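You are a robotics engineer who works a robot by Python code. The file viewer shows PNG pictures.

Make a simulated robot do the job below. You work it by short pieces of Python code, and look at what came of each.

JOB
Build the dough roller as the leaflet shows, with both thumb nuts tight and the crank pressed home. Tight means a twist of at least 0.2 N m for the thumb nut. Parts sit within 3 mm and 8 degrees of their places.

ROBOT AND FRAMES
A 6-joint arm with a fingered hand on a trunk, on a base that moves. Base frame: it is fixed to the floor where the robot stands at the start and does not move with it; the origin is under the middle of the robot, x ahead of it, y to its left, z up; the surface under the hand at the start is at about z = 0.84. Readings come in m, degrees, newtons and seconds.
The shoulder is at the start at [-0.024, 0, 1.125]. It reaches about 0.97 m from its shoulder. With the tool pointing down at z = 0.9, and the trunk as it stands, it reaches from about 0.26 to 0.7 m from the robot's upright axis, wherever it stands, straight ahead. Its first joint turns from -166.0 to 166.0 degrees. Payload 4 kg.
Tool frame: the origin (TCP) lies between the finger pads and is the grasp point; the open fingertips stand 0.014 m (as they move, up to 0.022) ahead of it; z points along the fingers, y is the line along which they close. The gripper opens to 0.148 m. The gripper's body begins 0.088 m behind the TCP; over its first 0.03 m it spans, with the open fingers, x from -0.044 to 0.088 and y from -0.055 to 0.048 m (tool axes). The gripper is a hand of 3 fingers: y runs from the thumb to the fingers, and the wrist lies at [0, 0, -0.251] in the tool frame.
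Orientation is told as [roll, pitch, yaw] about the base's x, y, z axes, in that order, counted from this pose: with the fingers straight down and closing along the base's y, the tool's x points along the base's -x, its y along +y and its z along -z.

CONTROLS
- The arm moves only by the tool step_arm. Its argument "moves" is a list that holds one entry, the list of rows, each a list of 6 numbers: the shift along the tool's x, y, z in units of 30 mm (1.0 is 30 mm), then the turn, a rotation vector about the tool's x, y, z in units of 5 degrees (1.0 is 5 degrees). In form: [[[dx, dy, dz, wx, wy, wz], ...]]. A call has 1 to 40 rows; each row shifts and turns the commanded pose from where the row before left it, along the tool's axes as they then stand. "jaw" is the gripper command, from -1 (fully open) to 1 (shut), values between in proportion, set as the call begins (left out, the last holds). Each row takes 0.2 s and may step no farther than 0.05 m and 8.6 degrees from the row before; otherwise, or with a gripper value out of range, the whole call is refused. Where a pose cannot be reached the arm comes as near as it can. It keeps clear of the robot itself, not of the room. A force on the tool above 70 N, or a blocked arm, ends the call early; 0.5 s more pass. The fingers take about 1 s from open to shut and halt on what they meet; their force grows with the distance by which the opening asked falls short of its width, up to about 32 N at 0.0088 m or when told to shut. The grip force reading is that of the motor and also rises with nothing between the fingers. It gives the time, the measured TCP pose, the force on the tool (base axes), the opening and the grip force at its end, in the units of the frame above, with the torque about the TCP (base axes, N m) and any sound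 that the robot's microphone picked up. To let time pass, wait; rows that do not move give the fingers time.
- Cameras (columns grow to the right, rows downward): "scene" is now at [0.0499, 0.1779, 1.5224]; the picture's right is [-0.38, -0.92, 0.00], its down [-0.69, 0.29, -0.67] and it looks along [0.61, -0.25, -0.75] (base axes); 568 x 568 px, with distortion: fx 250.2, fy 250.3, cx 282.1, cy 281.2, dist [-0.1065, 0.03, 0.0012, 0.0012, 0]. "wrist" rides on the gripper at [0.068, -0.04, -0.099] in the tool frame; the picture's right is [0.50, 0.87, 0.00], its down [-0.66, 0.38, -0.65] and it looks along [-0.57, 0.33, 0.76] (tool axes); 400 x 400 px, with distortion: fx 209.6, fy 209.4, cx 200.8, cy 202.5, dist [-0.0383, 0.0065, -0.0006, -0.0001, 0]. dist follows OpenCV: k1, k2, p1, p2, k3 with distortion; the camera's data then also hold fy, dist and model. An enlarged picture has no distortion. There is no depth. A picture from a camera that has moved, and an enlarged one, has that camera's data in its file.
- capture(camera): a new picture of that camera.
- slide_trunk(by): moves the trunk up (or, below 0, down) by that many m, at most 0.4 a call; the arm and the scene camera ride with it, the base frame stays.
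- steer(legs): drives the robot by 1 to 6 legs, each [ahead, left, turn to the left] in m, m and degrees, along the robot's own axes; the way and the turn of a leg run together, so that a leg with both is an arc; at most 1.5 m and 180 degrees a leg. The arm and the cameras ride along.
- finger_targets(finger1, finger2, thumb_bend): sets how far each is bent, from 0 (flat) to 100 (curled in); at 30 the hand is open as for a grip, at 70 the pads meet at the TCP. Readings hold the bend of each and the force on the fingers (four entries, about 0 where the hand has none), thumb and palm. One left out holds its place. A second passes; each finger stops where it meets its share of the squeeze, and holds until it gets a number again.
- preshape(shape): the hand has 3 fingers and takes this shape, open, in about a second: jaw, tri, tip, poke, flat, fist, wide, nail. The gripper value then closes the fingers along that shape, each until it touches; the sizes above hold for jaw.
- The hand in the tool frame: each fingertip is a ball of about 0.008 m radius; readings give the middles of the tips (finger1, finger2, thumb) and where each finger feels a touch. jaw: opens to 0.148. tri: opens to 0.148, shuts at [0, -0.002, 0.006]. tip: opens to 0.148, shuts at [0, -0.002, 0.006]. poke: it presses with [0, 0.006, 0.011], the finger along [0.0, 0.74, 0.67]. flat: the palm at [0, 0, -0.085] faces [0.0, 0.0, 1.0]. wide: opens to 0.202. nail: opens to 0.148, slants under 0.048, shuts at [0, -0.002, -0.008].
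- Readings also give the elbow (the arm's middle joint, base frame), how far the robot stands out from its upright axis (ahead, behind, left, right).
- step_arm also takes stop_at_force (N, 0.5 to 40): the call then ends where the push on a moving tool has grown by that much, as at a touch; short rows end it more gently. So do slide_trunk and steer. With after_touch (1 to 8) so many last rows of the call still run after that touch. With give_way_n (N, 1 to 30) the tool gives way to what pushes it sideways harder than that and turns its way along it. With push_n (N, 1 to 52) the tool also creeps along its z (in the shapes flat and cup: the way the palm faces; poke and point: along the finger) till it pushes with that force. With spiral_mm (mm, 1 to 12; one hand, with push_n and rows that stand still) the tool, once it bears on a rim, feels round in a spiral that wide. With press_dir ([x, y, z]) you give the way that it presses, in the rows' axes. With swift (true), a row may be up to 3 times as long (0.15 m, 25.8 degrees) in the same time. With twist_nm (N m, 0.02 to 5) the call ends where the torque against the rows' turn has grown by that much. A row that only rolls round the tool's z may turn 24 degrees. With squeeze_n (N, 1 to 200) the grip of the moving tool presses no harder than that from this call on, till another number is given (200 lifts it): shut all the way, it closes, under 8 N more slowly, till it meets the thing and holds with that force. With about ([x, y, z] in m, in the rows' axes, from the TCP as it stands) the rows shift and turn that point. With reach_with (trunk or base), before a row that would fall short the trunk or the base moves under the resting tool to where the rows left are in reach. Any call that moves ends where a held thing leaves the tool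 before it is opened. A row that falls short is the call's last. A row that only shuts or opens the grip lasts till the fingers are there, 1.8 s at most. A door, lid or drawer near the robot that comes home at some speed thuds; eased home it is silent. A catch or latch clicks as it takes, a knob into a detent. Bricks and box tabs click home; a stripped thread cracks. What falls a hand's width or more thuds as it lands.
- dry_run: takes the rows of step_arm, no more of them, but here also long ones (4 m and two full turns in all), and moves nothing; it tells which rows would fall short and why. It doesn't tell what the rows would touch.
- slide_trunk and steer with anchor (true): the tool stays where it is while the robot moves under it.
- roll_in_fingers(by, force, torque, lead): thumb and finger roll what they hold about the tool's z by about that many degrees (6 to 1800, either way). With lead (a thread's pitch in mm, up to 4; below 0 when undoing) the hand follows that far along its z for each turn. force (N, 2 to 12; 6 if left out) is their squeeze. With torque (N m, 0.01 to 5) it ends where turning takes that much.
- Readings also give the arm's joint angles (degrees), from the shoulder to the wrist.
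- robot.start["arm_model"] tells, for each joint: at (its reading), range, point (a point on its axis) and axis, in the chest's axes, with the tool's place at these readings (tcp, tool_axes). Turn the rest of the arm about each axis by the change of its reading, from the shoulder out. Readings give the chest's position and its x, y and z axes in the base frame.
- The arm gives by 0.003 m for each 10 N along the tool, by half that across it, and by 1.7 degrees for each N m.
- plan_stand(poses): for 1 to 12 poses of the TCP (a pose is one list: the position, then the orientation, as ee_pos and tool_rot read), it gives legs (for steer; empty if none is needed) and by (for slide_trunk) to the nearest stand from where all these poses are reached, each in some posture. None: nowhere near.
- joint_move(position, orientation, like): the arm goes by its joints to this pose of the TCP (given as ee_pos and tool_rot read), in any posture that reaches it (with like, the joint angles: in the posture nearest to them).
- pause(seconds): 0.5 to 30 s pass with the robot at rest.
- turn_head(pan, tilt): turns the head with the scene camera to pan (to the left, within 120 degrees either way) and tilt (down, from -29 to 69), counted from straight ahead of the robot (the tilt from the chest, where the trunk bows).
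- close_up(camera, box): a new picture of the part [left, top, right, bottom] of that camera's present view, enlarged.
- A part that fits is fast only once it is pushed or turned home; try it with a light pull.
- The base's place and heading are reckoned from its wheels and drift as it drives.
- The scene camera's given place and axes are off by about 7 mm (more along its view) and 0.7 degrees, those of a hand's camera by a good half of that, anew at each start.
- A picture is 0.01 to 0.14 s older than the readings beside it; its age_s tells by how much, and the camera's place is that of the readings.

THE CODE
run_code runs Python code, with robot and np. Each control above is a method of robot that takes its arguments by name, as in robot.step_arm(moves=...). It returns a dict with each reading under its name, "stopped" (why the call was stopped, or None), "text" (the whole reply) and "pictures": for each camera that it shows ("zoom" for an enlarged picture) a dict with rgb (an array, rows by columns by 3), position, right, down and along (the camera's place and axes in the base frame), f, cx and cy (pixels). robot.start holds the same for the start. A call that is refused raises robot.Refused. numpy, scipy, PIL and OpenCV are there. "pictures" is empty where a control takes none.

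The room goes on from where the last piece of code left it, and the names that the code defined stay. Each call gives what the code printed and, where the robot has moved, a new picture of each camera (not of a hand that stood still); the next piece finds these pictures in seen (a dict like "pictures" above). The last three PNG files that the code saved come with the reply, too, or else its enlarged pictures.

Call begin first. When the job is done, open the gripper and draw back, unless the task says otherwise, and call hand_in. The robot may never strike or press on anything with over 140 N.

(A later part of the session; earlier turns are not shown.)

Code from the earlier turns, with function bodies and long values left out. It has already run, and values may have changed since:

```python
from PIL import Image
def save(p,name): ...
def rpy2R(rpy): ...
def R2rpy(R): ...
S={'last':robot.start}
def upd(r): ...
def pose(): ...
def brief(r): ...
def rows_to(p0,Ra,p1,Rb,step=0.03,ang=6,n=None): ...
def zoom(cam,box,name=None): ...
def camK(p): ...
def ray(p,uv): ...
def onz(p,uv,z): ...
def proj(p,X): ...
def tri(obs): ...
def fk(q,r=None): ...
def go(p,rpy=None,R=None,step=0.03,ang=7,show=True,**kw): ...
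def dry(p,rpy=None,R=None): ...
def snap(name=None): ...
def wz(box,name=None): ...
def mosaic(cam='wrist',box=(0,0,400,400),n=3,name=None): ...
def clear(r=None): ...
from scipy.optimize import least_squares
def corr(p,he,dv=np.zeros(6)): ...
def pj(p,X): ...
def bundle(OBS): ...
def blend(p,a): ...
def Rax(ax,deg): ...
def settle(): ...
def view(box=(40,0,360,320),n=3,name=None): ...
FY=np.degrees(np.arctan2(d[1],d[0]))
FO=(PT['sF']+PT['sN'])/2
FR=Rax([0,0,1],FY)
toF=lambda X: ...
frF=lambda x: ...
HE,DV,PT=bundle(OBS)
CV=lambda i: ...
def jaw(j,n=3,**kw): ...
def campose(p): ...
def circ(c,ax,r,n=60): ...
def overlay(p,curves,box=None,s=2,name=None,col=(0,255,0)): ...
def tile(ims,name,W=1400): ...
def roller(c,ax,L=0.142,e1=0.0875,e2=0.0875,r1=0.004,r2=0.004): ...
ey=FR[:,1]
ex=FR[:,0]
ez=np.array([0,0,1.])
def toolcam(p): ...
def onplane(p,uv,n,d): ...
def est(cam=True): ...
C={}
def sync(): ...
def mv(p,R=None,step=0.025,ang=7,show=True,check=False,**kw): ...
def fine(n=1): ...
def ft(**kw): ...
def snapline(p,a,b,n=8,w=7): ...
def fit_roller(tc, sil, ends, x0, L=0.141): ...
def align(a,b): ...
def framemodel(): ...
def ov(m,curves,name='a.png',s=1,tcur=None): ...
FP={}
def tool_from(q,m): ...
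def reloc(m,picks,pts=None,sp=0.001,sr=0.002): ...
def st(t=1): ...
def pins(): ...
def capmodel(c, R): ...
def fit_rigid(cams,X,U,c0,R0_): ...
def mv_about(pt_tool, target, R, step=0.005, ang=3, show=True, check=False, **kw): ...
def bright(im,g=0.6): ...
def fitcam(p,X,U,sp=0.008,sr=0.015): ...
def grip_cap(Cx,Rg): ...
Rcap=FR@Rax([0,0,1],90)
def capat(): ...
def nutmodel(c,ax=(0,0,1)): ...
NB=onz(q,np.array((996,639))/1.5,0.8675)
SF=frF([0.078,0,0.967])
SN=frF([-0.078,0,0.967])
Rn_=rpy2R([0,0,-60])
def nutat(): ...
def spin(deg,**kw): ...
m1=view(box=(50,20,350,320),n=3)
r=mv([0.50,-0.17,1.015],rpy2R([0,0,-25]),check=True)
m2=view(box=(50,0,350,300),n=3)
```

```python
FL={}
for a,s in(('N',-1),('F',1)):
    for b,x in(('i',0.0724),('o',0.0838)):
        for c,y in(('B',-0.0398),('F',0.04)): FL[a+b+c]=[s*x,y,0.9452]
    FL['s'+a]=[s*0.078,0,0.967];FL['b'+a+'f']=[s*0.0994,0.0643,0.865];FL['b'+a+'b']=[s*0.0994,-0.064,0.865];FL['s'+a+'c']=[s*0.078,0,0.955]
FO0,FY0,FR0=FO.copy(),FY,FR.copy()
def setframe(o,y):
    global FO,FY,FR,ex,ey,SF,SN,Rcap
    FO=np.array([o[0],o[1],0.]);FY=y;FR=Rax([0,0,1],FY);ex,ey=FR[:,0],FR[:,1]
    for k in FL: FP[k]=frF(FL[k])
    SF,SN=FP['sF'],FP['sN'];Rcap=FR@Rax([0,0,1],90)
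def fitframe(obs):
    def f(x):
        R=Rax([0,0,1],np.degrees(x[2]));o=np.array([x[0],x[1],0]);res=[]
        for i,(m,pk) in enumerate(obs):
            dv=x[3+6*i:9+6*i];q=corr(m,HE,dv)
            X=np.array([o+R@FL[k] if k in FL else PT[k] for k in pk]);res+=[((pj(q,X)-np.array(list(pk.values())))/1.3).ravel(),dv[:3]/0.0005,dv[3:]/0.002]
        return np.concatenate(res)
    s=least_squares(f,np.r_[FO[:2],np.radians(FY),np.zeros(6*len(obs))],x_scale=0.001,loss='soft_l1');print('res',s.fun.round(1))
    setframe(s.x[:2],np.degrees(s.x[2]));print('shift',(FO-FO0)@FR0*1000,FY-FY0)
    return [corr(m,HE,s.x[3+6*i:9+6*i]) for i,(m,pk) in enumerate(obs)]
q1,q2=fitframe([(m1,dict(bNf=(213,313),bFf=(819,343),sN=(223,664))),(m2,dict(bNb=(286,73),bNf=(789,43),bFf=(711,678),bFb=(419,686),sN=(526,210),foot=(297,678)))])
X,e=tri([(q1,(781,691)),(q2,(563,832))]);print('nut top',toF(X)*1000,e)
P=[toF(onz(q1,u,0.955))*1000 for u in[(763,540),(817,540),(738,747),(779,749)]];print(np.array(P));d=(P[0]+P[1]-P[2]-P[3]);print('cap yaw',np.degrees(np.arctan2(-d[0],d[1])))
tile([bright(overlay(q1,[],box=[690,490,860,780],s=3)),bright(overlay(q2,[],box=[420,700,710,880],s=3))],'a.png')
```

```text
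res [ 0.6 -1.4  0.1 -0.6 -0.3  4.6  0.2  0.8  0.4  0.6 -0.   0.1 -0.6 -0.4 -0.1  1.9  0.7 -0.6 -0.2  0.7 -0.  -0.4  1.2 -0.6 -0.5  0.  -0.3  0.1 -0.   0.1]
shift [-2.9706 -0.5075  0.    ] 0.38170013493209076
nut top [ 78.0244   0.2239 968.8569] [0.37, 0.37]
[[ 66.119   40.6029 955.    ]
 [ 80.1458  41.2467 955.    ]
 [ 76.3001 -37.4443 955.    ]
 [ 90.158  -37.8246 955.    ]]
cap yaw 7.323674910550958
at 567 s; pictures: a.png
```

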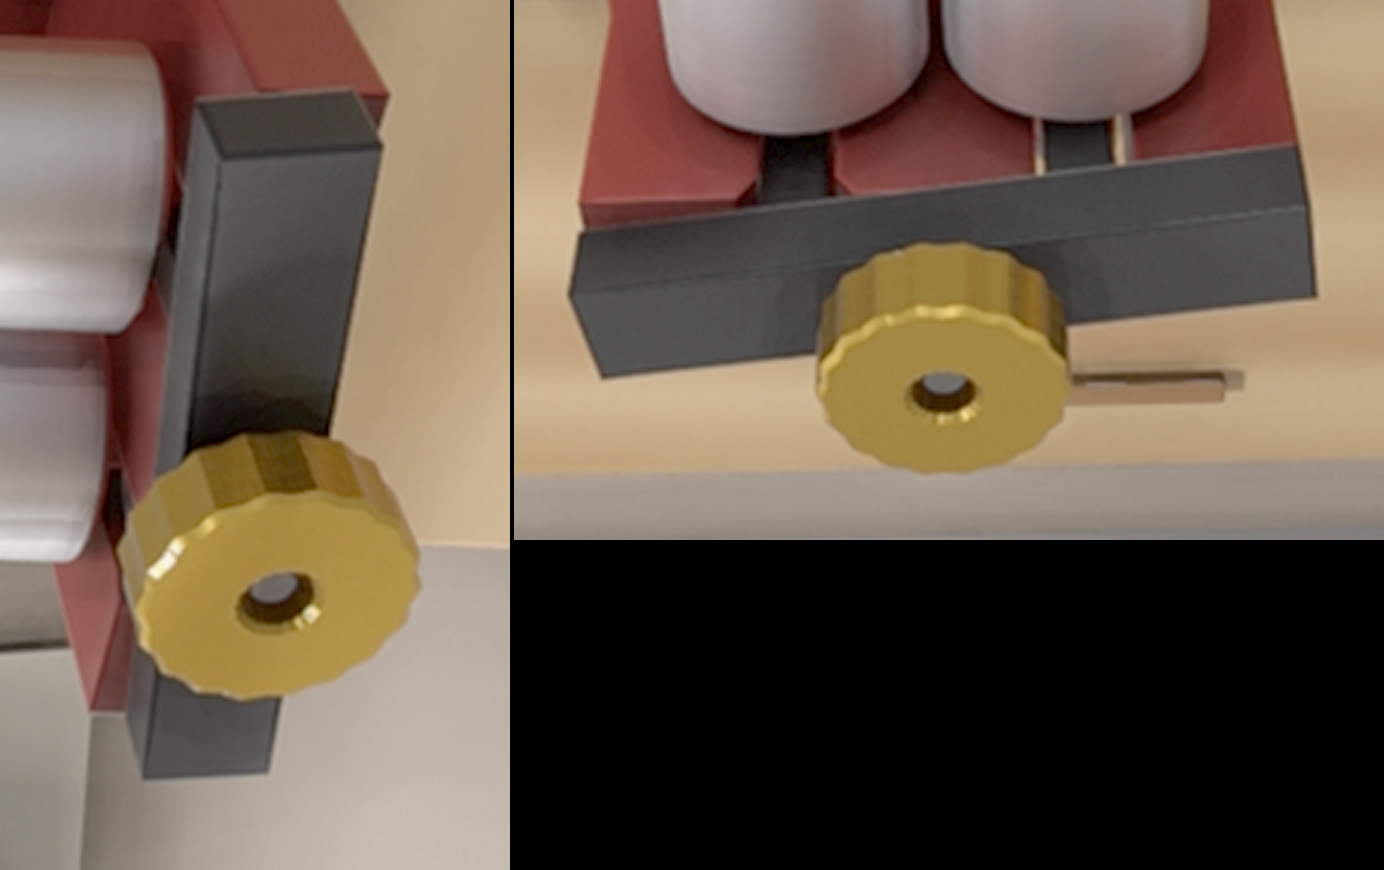

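```python
Rs=rpy2R([0,0,FY-90])
upd(robot.preshape(shape='tip'));r=jaw(0.27,n=6);print(r['fingertips'])
sync();r=mv(frF([0.084,0,1.0]),Rs,check=True);fine()
r=mv(frF([0.084,0,0.9575]),Rs,step=0.004,stop_at_force=2);st(0.5);print(toF(est()[0])*1000)
r=mv(C['p']-ex*0.012,Rs,step=0.001,stop_at_force=2);st(0.5);print(toF(est()[0])*1000)
zoom('scene',[320,238,360,278],'b.png');zoom('wrist',[140,110,290,260],'a.png');
```

```text
[[0.0296, 0.0161, 0.0058], [-0.0301, 0.0173, 0.0063], [-0.0003, -0.0353, 0.0052]]
pos [0.5948, -0.1632, 0.9975] rot [-0.4, 0.2, -82.6] F [0.5, 0.5, -0.3] T [0.0, 0.02, 0.01] w 0.0551 gf 0.0 stop None
err [-1.   1.9 -1.6] [0.09 0.34 0.41]
pos [0.5955, -0.1668, 0.959] rot [0.1, 0.0, -83.1] F [-0.4, 0.1, 0.1] T [-0.01, 0.0, 0.01] w 0.0551 gf 0.1 stop None
F [0.65, 0.07, -0.15] T [-0.02, -0.04, -0.01] ff [0.0, 0.1, 0.1, 0.0, 0.1, 0.0] touch None tips [[0.03, 0.0189, 0.0063], [-0.0301, 0.0173, 0.0063], [-0.0003, -0.0353, 0.0052]] [56.0, 55.0, 55.0]
[ 84.8583  -1.7134 959.3669]
pos [0.585, -0.1686, 0.9581] rot [0.2, 0.0, -83.1] F [0.8, 0.3, -0.1] T [-0.01, -0.02, -0.01] w 0.0552 gf 0.0 stop None
F [1.21, 0.38, -0.19] T [0.02, -0.02, -0.03] ff [0.9, 0.7, 0.0, 0.0, 0.1, 0.0] touch [[0.0307, 0.0114, 0.0067], [-0.0309, 0.0119, 0.0056], None] tips [[0.0301, 0.0182, 0.0053], [-0.0301, 0.0173, 0.0063], [-0.0003, -0.0353, 0.0052]] [55.0, 55.0, 55.0]
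[ 73.5439  -1.7479 959.2656]
at 581 s; pictures: scene, wrist, b.png, a.png
```

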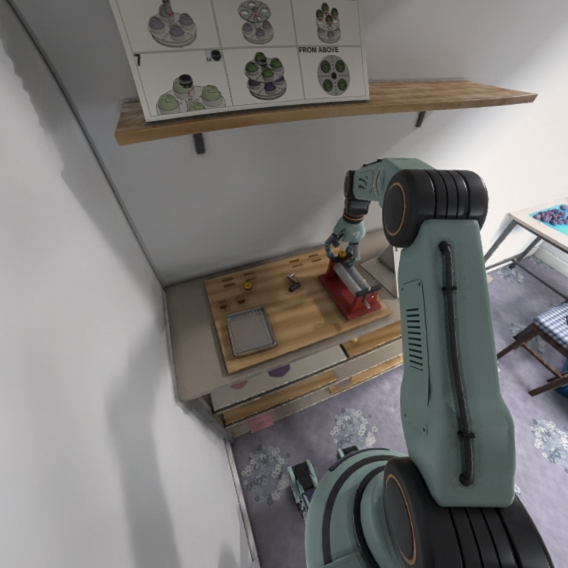

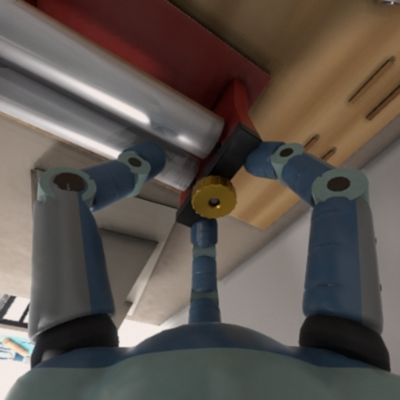

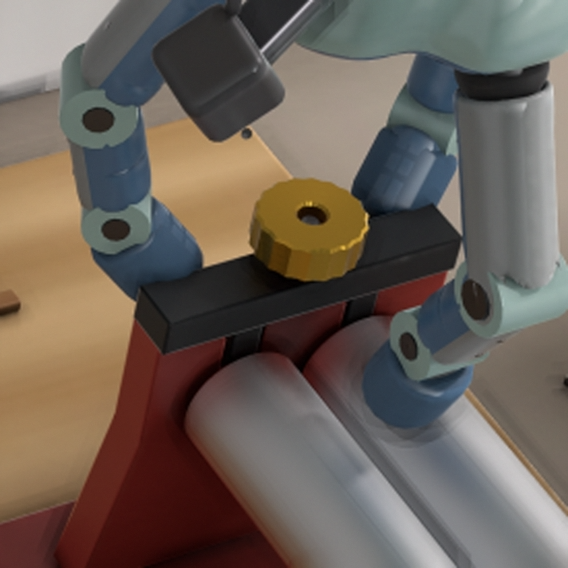

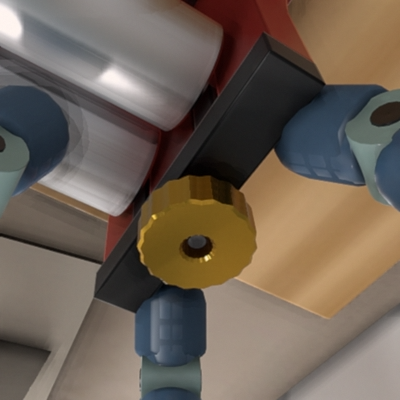

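```python
r=mv(C['p']+ex*0.008,step=0.003,show=False);r=mv(C['p']+[0,0,0.025],step=0.006,show=False)
r=jaw(0.55,n=5);print(r['fingertips'])
def to_nut(Sx,z,yaw):
    sync();Ry=rpy2R([0,0,yaw])
    if C['p'][2]<z+0.007: mv(C['p']+[0,0,z+0.009-C['p'][2]],step=0.004,show=False)
    # turn in place, in two halves so the way round is the intended one
    cur=R2rpy(C['R'])[2]
    if cur>yaw+90: cur-=360
    if abs(yaw-cur)>150: mv(C['p'],rpy2R([0,0,(yaw+cur)/2]),ang=8,show=False)
    mv([Sx[0],Sx[1],z+0.009],Ry,step=0.004,ang=8,show=False);fine()
    mv([Sx[0],Sx[1],z],Ry,step=0.002,stop_at_force=2.5,show=False);settle();e=est()[0]-[Sx[0],Sx[1],z];print('at nut err',(e*1000).round(1))
    if np.abs(e).max()>0.0008:
        sync();mv([Sx[0],Sx[1],z],Ry,step=0.002,show=False);settle();print('  again',((est()[0]-[Sx[0],Sx[1],z])*1000).round(1))
def turn(deg,rate,**kw):
    n=int(np.ceil(abs(deg)/rate));j0=S['last']['joint angles'][6]
    r=upd(robot.step_arm(moves=[[[0,0,0,0,0,deg/n/5]]*n],**kw));print('turned',round(r['joint angles'][6]-j0,1),r['stopped']);return r
to_nut(SF,0.9718,FY-30)
r=jaw(1,n=6,squeeze_n=8);st(1)
zoom('wrist',[160,145,250,235],'a.png')
r=turn(180,8,twist_nm=0.1);st(1)
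zoom('wrist',[160,145,250,235],'b.png');
```

```text
[[0.0207, 0.0118, 0.0058], [-0.0208, 0.0119, 0.0064], [0.0009, -0.0252, 0.0052]]
err [-0.8  0.1 -1.1] [-0.17  0.33 -0.17]
at nut err [1.3 0.4 0.1]
  again [-0.5 -0.4 -0.1]
F [0.81, -0.92, -0.24] T [0.01, 0.0, 0.0] ff [7.1, 7.8, 0.0, 0.1, 6.2, 0.0] touch [[0.0112, 0.0081, 0.0051], [-0.0099, 0.0073, 0.006], [0.0011, -0.0112, 0.0045]] tips [[0.0181, 0.0096, 0.0052], [-0.0162, 0.0075, 0.0067], [0.0008, -0.0171, 0.0047]] [64.0, 65.0, 64.0]
turned 180.5 None
F [-3.61, 6.14, -0.53] T [0.03, 0.01, -0.01] ff [5.3, 8.1, 0.0, 0.1, 8.4, 0.0] touch [[0.0119, 0.0066, 0.0051], [-0.0108, 0.005, 0.006], [0.001, -0.0131, 0.0057]] tips [[0.0173, 0.0093, 0.0053], [-0.0172, 0.0068, 0.0057], [-0.0006, -0.0179, 0.0063]] [64.0, 65.0, 64.0]
at 600 s; pictures: scene, wrist, a.png, b.png
```

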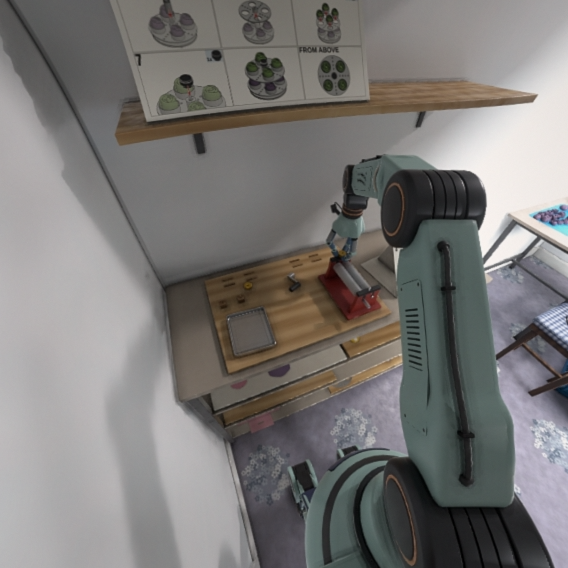

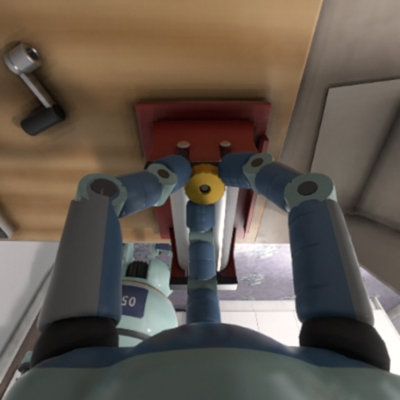

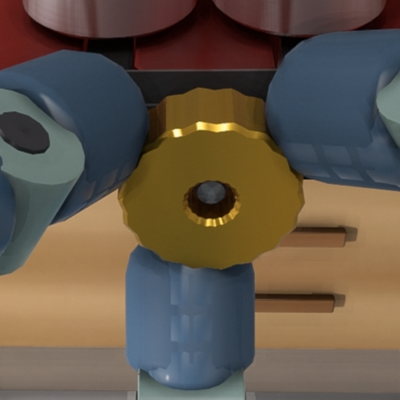

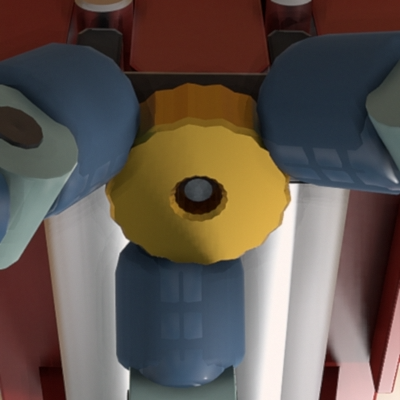

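```python
OFF=np.array([-0.0006,0.0009,0])
def stroke(Sx,z,yaw,deg=180,rate=8,sq=8,tw=0.1):
    r=jaw(0.55,n=4)
    to_nut(Sx,z,yaw)
    jaw(1,n=6,squeeze_n=sq);r0=st(0.7)
    r=turn(deg,rate,twist_nm=tw);r1=st(0.7);return r,r1
r,r1=stroke(SF+OFF,0.9715,FY-30)
zoom('wrist',[160,145,250,235],'a.png');
```

```text
err [ 1.6 -3.7  0.1] [-0.15 -0.39  0.14]
at nut err [-0.8  0.3 -0.1]
F [0.99, -0.33, -0.02] T [-0.03, 0.01, 0.02] ff [4.9, 5.7, 0.0, 0.0, 4.8, 0.1] touch [[0.0112, 0.0071, 0.0045], [-0.0121, 0.006, 0.0064], [0.0003, -0.013, 0.0064]] tips [[0.0159, 0.0098, 0.0052], [-0.0172, 0.0103, 0.0056], [-0.0006, -0.0175, 0.005]] [64.0, 64.0, 64.0]
turned 126.5 stopped in row 17: the torque grew by the amount asked; the commanded pose is now the measured one
F [0.29, 0.18, -0.06] T [0.05, 0.01, 0.14] ff [6.7, 7.1, 0.1, 0.1, 7.3, 0.0] touch [[0.0105, 0.0062, 0.0053], [-0.011, 0.0055, 0.0049], [0.0, -0.0128, 0.0054]] tips [[0.0159, 0.0098, 0.0052], [-0.0165, 0.0099, 0.0053], [0.0003, -0.018, 0.0062]] [65.0, 65.0, 64.0]
at 620 s; pictures: scene, wrist, a.png
```

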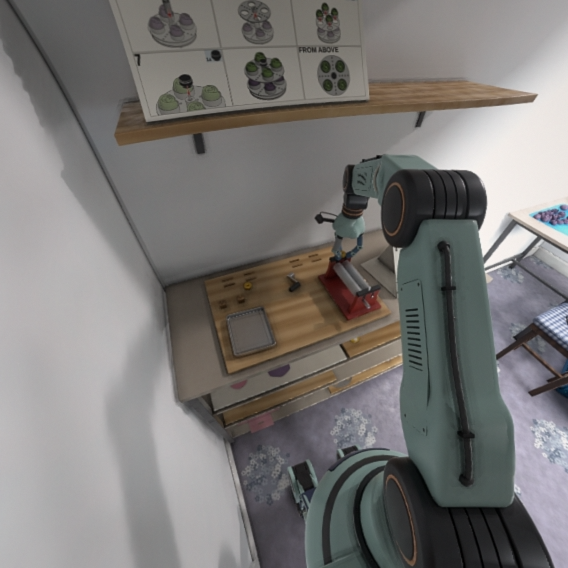

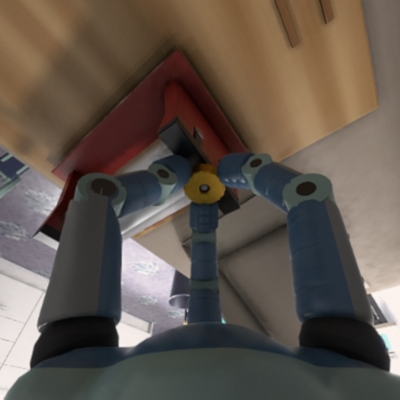

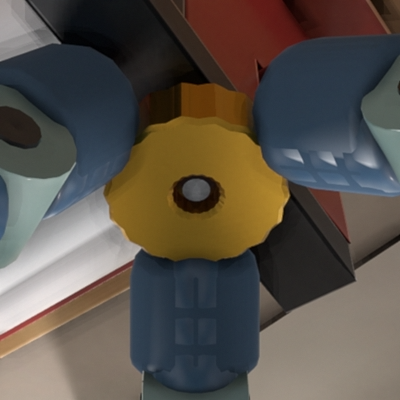

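```python
def tq(n=5):
    T=[];F=[]
    for i in range(n):
        r=upd(robot.pause(seconds=0.5));T.append(r['ft_torque']);F.append(r['mean force'])
    T=np.mean(T,0);print('T',T.round(3),'F',np.mean(F,0).round(1),'ff',r['finger forces'],'j6',r['joint angles'][6]);return T[2]
zoom('scene',[320,238,360,278],'b.png')
tq()
r=jaw(1,n=6,squeeze_n=20);t=tq();print(r['touch'])
for i in range(8):
    r=turn(3,1.5,twist_nm=0.15);t=tq(3)
    if t>0.30: break
zoom('wrist',[160,145,250,235],'a.png');zoom('scene',[320,238,360,278],'c.png');
```

```text
T [0.022 0.01  0.152] F [0.5 0.2 0.1] ff [6.7, 7.1, 0.0, 0.0, 7.5, 0.0] j6 42.9
T [ 0.008 -0.006  0.136] F [ 0.5  0.3 -0.1] ff [16.9, 16.6, 0.1, 0.0, 17.4, 0.1] j6 42.9
[[0.0107, 0.0065, 0.0058], [-0.0115, 0.0056, 0.005], [-0.0002, -0.0118, 0.0054]]
turned 2.8 None
T [-0.007  0.003  0.143] F [-0.6  0.3 -0.1] ff [16.9, 17.0, 0.0, 0.0, 17.6, 0.0] j6 45.7
turned 2.9 None
T [-0.003  0.003  0.147] F [-0.3 -0.2  0.1] ff [17.0, 17.1, 0.0, 0.0, 17.8, 0.0] j6 48.5
turned 3.1 None
T [0.003 0.013 0.19 ] F [-0.4  0.1 -0.3] ff [16.7, 17.0, 0.1, 0.1, 17.8, 0.0] j6 51.6
turned 3.1 None
T [-0.007  0.013  0.183] F [-0.3  0.2  0.2] ff [16.5, 17.4, 0.1, 0.1, 18.3, 0.0] j6 54.7
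turned 3.0 None
T [ 0.    -0.007  0.183] F [-0.7  0.1  0.1] ff [16.5, 17.3, 0.0, 0.0, 18.4, 0.2] j6 57.7
turned 2.9 None
T [-0.01  0.    0.22] F [-0.8  0.1 -0.1] ff [16.5, 17.4, 0.0, 0.0, 18.4, 0.0] j6 60.6
turned 3.0 None
T [ 0.02  -0.007  0.203] F [-0.8  0.9 -0.1] ff [17.0, 17.4, 0.0, 0.1, 18.6, 0.1] j6 63.6
turned 2.9 None
T [-0.017 -0.007  0.21 ] F [-0.8  0.3 -0.1] ff [17.2, 17.5, 0.0, 0.0, 18.5, 0.0] j6 66.5
at 643 s; pictures: scene, wrist, b.png, a.png, c.png
```

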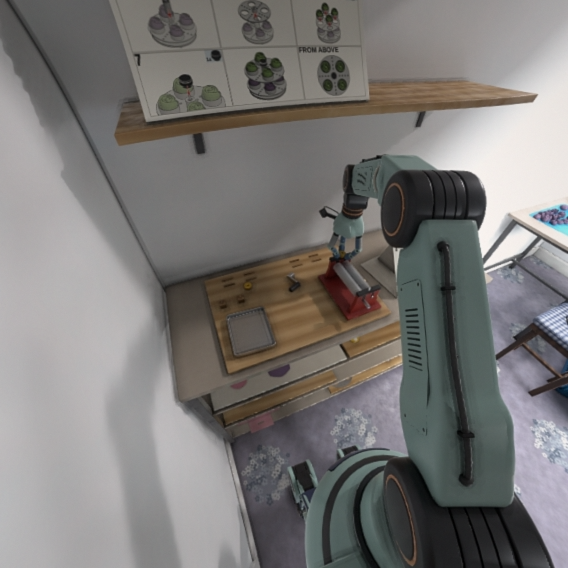

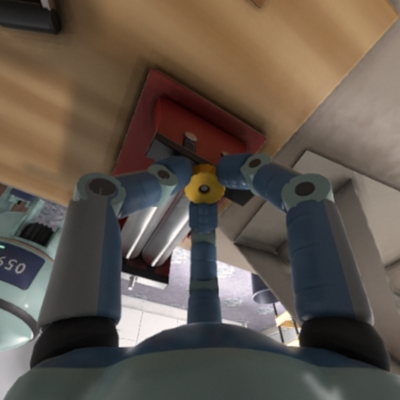

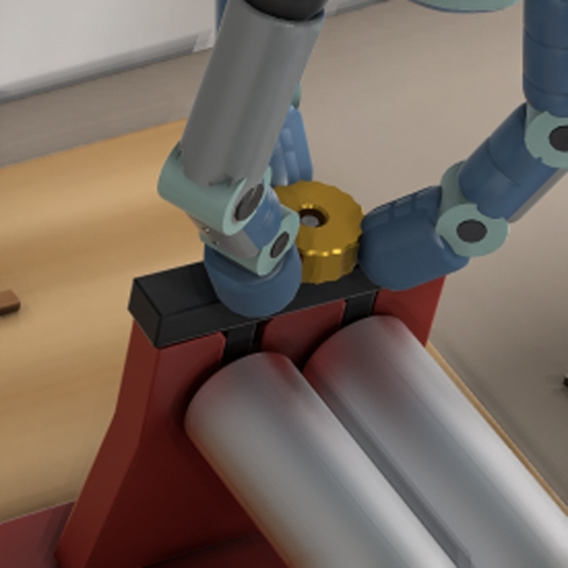

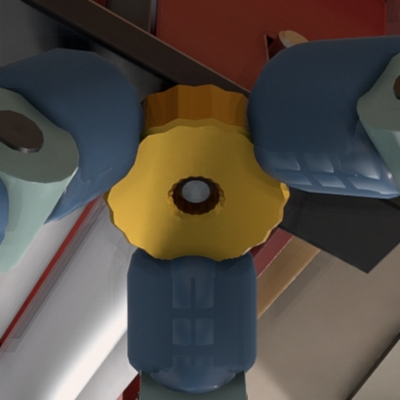

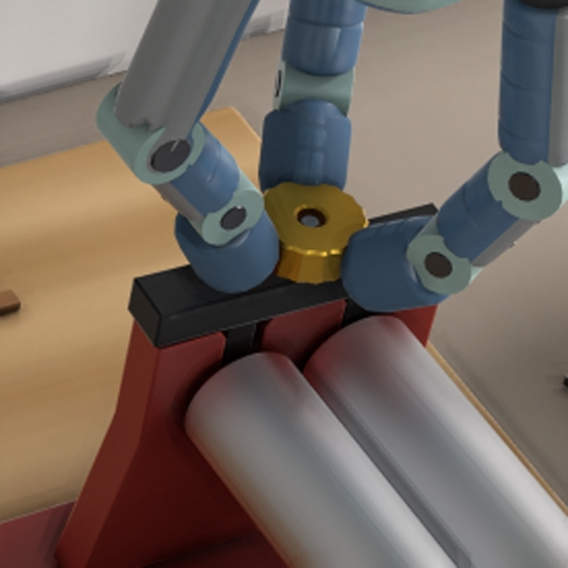

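```python
for i in range(8):
    r=turn(6,2,twist_nm=0.15);t=tq(3)
    if 'sound' in r: print(r['sound'])
    if t>0.30: break
t=tq(6)
zoom('wrist',[160,145,250,235],'a.png');zoom('scene',[320,238,360,278],'c.png');
```

```text
turned 6.0 None
T [ 0.003 -0.003  0.23 ] F [-0.8 -0.1 -0.2] ff [17.3, 17.5, 0.1, 0.0, 18.4, 0.1] j6 72.5
turned 5.8 None
T [-0.01  -0.003  0.277] F [-0.7  0.   0.1] ff [17.1, 17.7, 0.0, 0.1, 18.3, 0.0] j6 78.3
turned 6.0 None
T [0.007 0.    0.287] F [-0.7  0.2 -0. ] ff [17.2, 17.9, 0.1, 0.1, 18.4, 0.0] j6 84.3
turned 6.0 None
T [0.003 0.003 0.283] F [-1.1  0.1 -2.4] ff [17.4, 18.4, 0.0, 0.0, 18.4, 0.0] j6 90.2
turned 6.0 None
T [-0.003  0.013  0.317] F [-1.2  0.1 -0.5] ff [17.5, 18.5, 0.0, 0.0, 18.8, 0.1] j6 96.2
T [-0.022 -0.007  0.33 ] F [-0.8  0.1 -0.1] ff [17.4, 18.4, 0.0, 0.0, 18.7, 0.0] j6 96.2
at 659 s; pictures: scene, wrist, a.png, c.png
```

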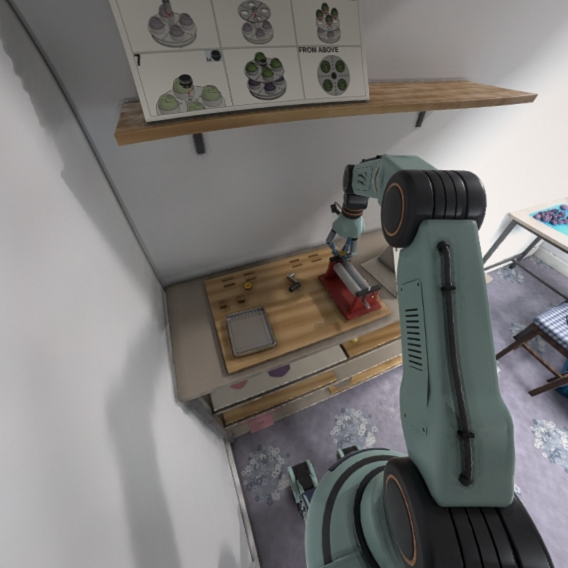

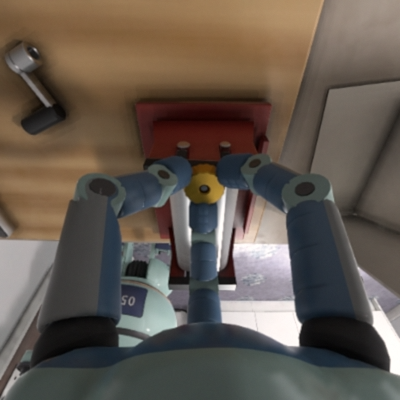

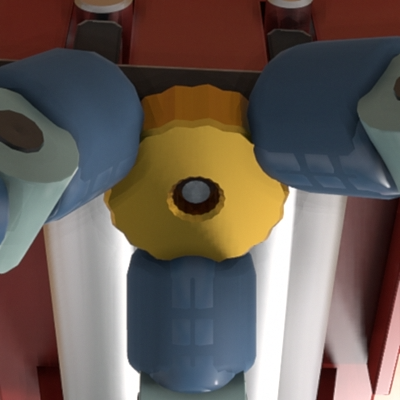

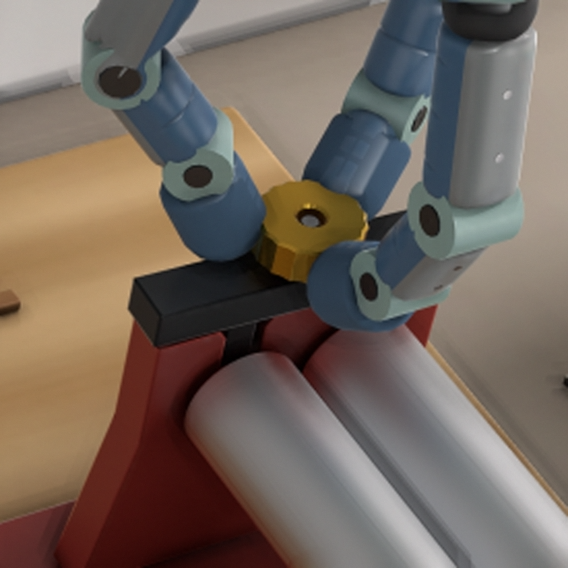

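```python
r=jaw(0.55,n=5);sync();r=mv(C['p']+[0,0,0.035],step=0.006)
r=mv([0.575,-0.12,1.01],rpy2R([0,0,-113]),check=True)
m1=view(box=(110,40,330,260),n=2);ov(m1,framemodel()+capmodel(frF([0.078,0,0.955]),Rcap)[:1],name='a.png',s=1.5);
```

```text
pos [0.5884, -0.1648, 1.0068] rot [-0.2, -0.3, 156.7] F [0.1, 0.5, -0.6] T [0.0, -0.01, 0.02] w 0.0345 gf 0.1 stop None
pos [0.5749, -0.1206, 1.0114] rot [0.3, -0.2, -113.2] F [0.0, 0.1, 0.0] T [0.03, -0.02, 0.01] w 0.0345 gf 0.0 stop None
view 45 [ 0.5751 -0.1208  1.0111] [0.3, -0.2, -113.3]
at 666 s; pictures: scene, wrist, a.png
```

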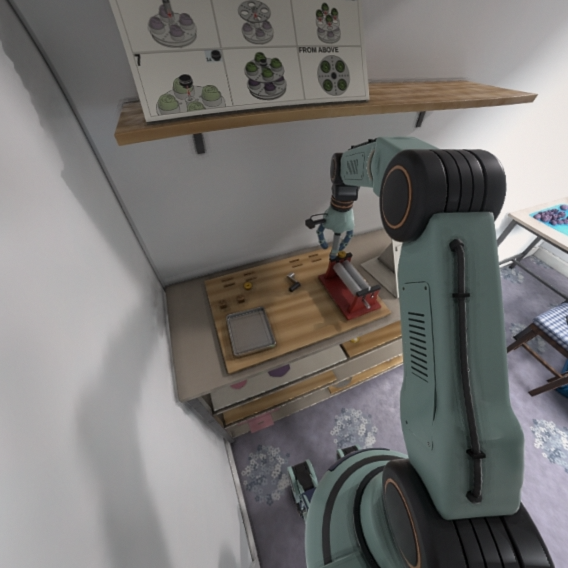

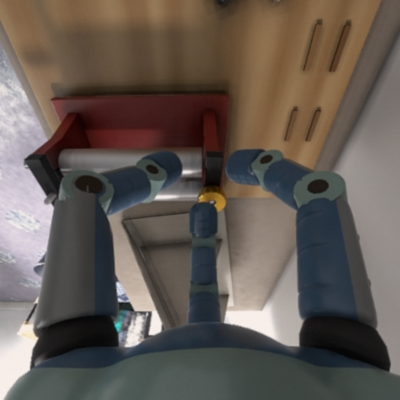

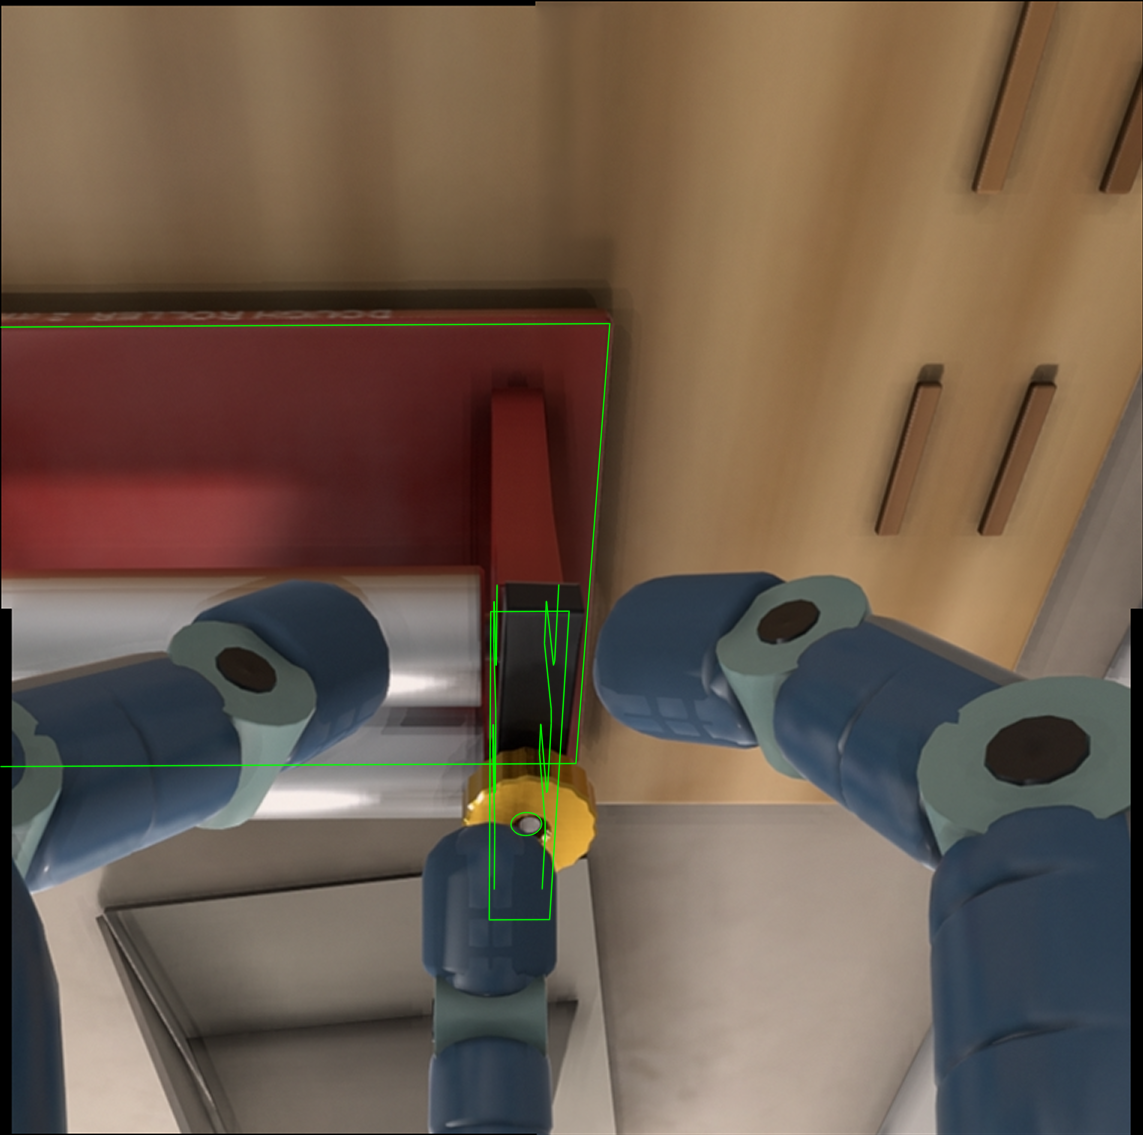

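```python
upd(robot.preshape(shape='tip'));r=jaw(0.4,n=6)
Rn_=rpy2R([0,0,-60])
sync();r=mv([0.60,0.08,0.99],Rn_,check=True)
r=mv([NB[0],NB[1],0.897],Rn_,check=True,step=0.015);fine()
m=view(box=(150,110,260,220),n=1);ov(m,nutmodel(NB),s=2.5);
```

```text
pos [0.599, 0.0792, 0.9895] rot [0.0, 0.4, -59.5] F [0.5, 0.6, -0.4] T [0.01, -0.01, 0.01] w 0.0442 gf 0.0 stop None
pos [0.6193, 0.1517, 0.8949] rot [0.0, 0.4, -59.7] F [-0.2, -0.4, -0.1] T [0.01, 0.02, 0.0] w 0.0442 gf 0.1 stop None
err [-0.7  1.8 -0.7] [0.4  0.12 0.32]
view 46 [0.6186 0.1495 0.8959] [0.3, -0.3, -60.2]
at 676 s; pictures: scene, wrist, a.png
```

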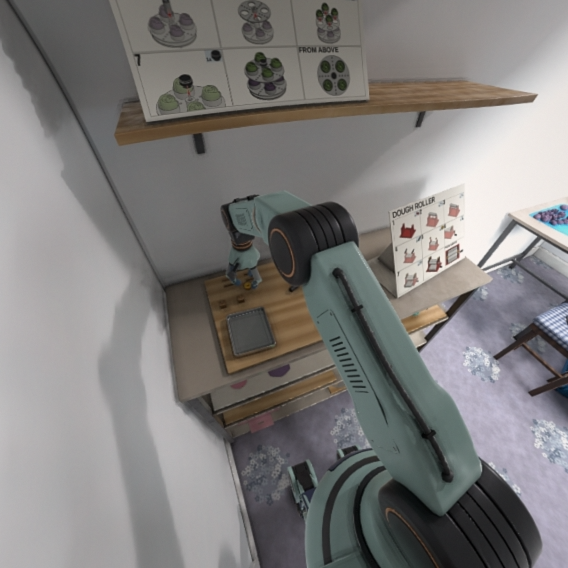

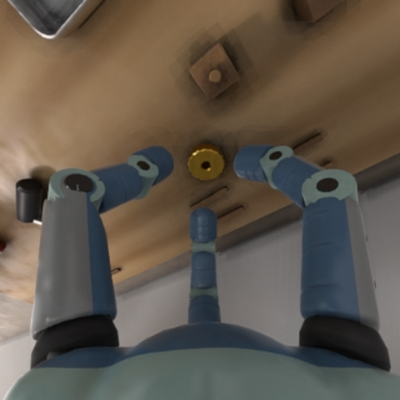

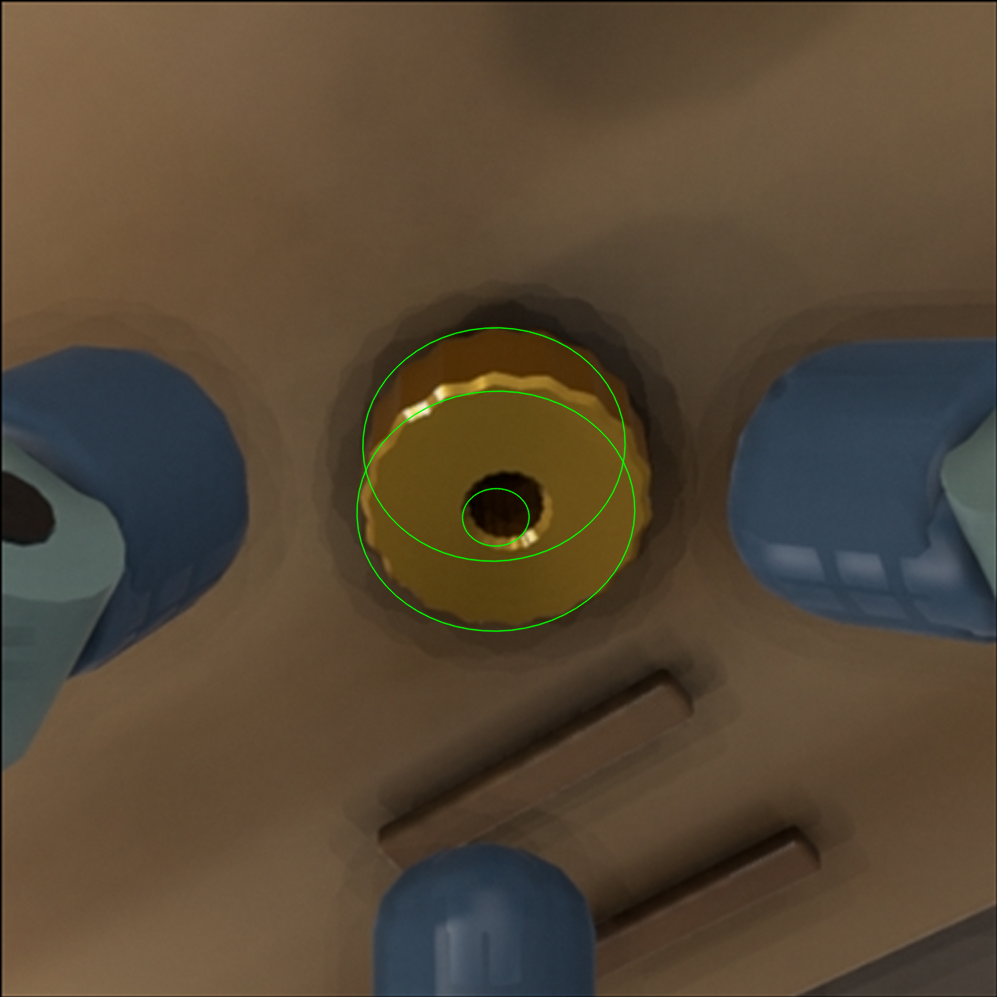

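```python
NB=(NB+onz(corr(m,HE),np.array((507,511))/2.5,0.8675))/2
r=mv([NB[0],NB[1],0.876],Rn_,step=0.005,stop_at_force=3);settle();sync();print(C['p'],NB)
r=mv([NB[0],NB[1],0.866],Rn_,step=0.001,stop_at_force=2);st(0.5);print(est()[0])
r=mv(C['p']+[0,0,0.0008],step=0.001)
r=jaw(1,n=8,squeeze_n=8);st(1);brief(S['last'])
r=mv(C['p']+[0,0,0.02],step=0.004);st(1.5)
m=view(box=(160,145,250,235),n=1)
Image.fromarray(bright(overlay(corr(m,HE),[],box=[0,0,m['rgb'].shape[1],m['rgb'].shape[0]],s=2.5),0.8)).save('a.png')
```

```text
pos [0.619, 0.1508, 0.877] rot [0.3, -0.3, -60.2] F [0.4, 0.3, 0.0] T [0.02, -0.01, -0.01] w 0.0442 gf 0.1 stop None
[0.6189 0.1499 0.8766] [0.6196 0.15   0.8675]
pos [0.6203, 0.1493, 0.8679] rot [-0.2, 0.2, -60.2] F [0.1, -0.1, 0.8] T [-0.07, -0.02, -0.03] w 0.0443 gf 0.0 stop stopped in row 10: the force on the tool changed by as much as was asked; the commanded pose now lies on the row's line, as far along as the tool got
F [-0.01, 0.16, 0.65] T [-0.01, 0.02, -0.01] ff [0.2, 0.3, 0.0, 0.0, 0.0, 0.0] touch None tips [[0.0253, 0.0149, 0.0066], [-0.0259, 0.0153, 0.0059], [0.0001, -0.0305, 0.0062]] [58.0, 58.0, 58.0]
[0.6195 0.1498 0.8696]
pos [0.6197, 0.1506, 0.8697] rot [-0.2, 0.2, -60.2] F [-0.4, -0.3, 0.0] T [0.0, 0.0, 0.02] w 0.0443 gf 0.0 stop None
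F [-0.01, -0.06, 0.13] T [0.02, 0.01, -0.02] ff [5.1, 4.6, 0.1, 0.0, 4.8, 0.0] touch [[0.0122, 0.0069, 0.006], [-0.0113, 0.0068, 0.0059], [-0.0016, -0.0115, 0.0049]] tips [[0.0159, 0.0106, 0.0052], [-0.0158, 0.0103, 0.0065], [0.0007, -0.0174, 0.0048]] [64.0, 64.0, 64.0]
pos [0.6197, 0.1506, 0.8695] rot [-0.2, 0.2, -60.2] F [-0.3, -0.1, -0.8] T [0.02, 0.01, -0.02] w 0.0217 gf 5.2 stop None
pos [0.6202, 0.1504, 0.8894] rot [-0.2, 0.2, -60.2] F [0.5, -0.2, -0.6] T [0.03, -0.03, 0.03] w 0.0217 gf 5.6 stop None
F [-0.42, 0.18, -0.27] T [-0.01, 0.02, -0.01] ff [4.7, 4.4, 0.0, 0.0, 5.2, 0.0] touch [[0.0122, 0.006, 0.0059], [-0.0102, 0.0074, 0.0061], [-0.0009, -0.0117, 0.0071]] tips [[0.0173, 0.0087, 0.0065], [-0.016, 0.0091, 0.0061], [0.0, -0.0177, 0.0059]] [64.0, 64.0, 64.0]
view 47 [0.6202 0.1504 0.8893] [-0.2, 0.2, -60.2]
at 689 s; pictures: scene, wrist, a.png
```

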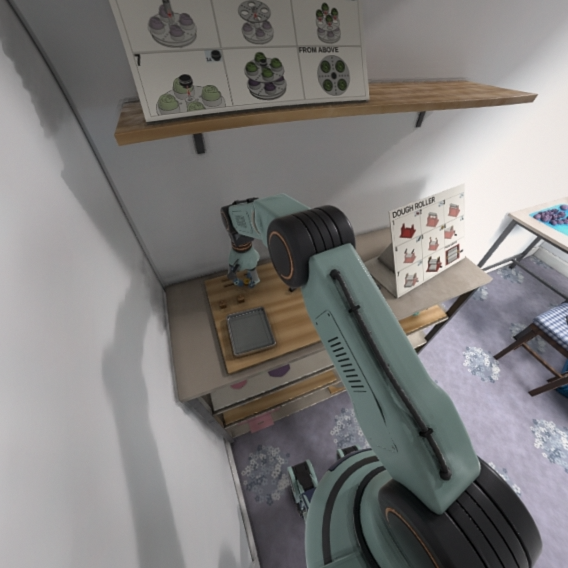

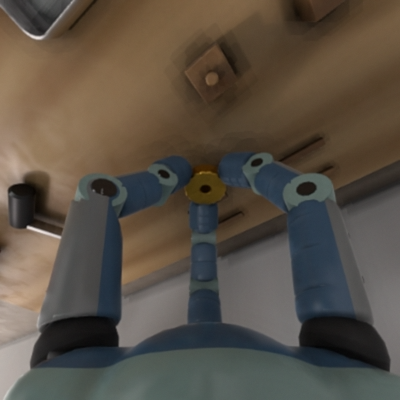

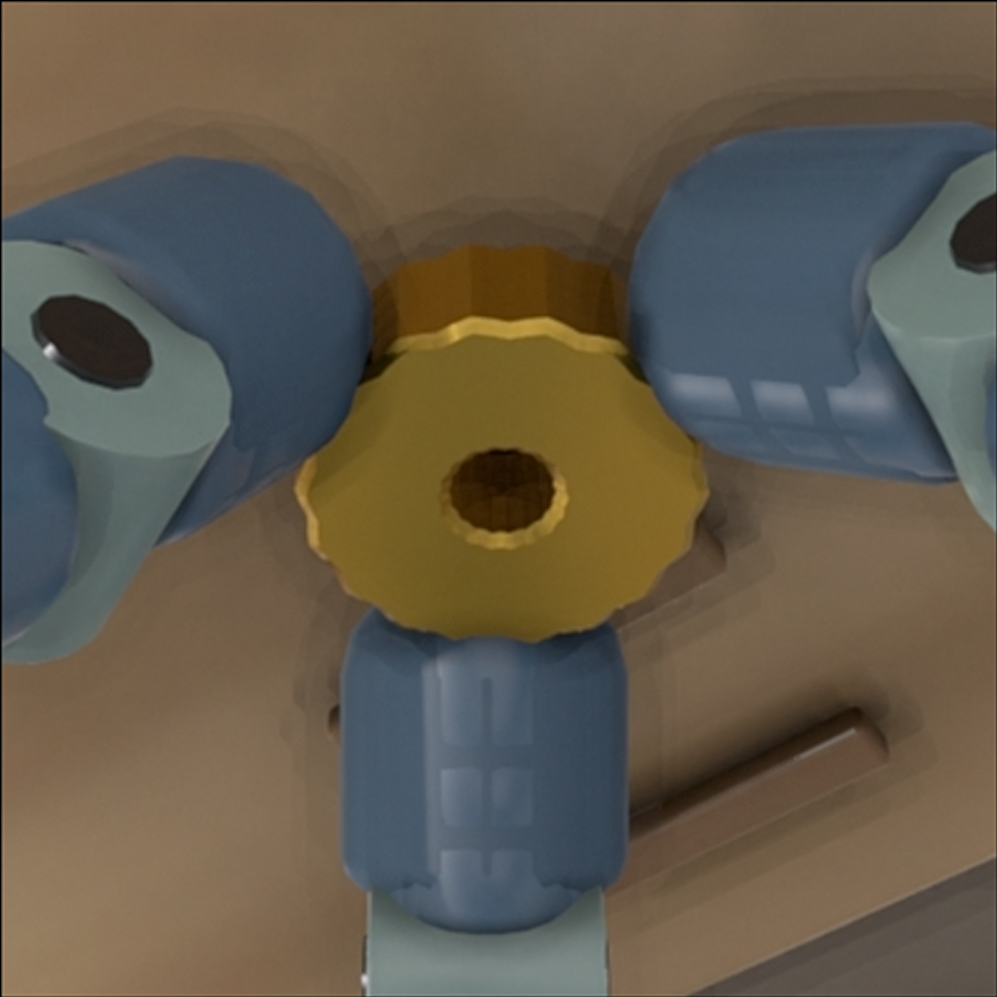

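```python
tc=toolcam(m);nc=onplane(tc,np.array((504,497))/2.5,[0,0,1],0.0022);print(nc*1000)
Rn_=rpy2R([0,0,FY-30])
r=mv(C['p']+[0,0,0.115],step=0.015,check=True)
r=mv_about(nc,SN+[0,0,0.035],Rn_,step=0.015,check=True)
r=mv_about(nc,SN+[0,0,0.018],Rn_,step=0.004,stop_at_force=2);fine();print(clear())
m=view(box=(120,80,290,240),n=2)
ov(m,capmodel(frF([-0.078,0,0.955]),Rcap)[:1]+[circ(SN,ez,0.003)]+framemodel()[-1:],tcur=nutmodel(nc,(0,0,-1)),s=1.5);zs=zoom('scene',[350,268,390,308],'b.png')
```

```text
[0.206  0.4836 2.2   ]
pos [0.6207, 0.1494, 1.0037] rot [-0.2, 0.2, -60.2] F [0.4, -0.1, 0.2] T [0.02, 0.01, 0.0] w 0.022 gf 5.4 stop None
pos [0.4369, -0.1868, 1.0018] rot [-0.1, -0.5, -22.9] F [0.1, -0.3, -0.5] T [0.01, -0.01, 0.01] w 0.0228 gf 5.9 stop None
pos [0.4367, -0.1857, 0.9855] rot [0.3, -0.3, -22.9] F [-0.1, -0.5, -0.7] T [0.0, -0.03, -0.01] w 0.0219 gf 4.8 stop None
err [ 2.3  0.1 -1.5] [ 0.16 -0.42  0.  ]
0.147
view 48 [ 0.4329 -0.186   0.988 ] [-0.3, 0.1, -22.9]
at 700 s; pictures: scene, wrist, a.png, b.png
```

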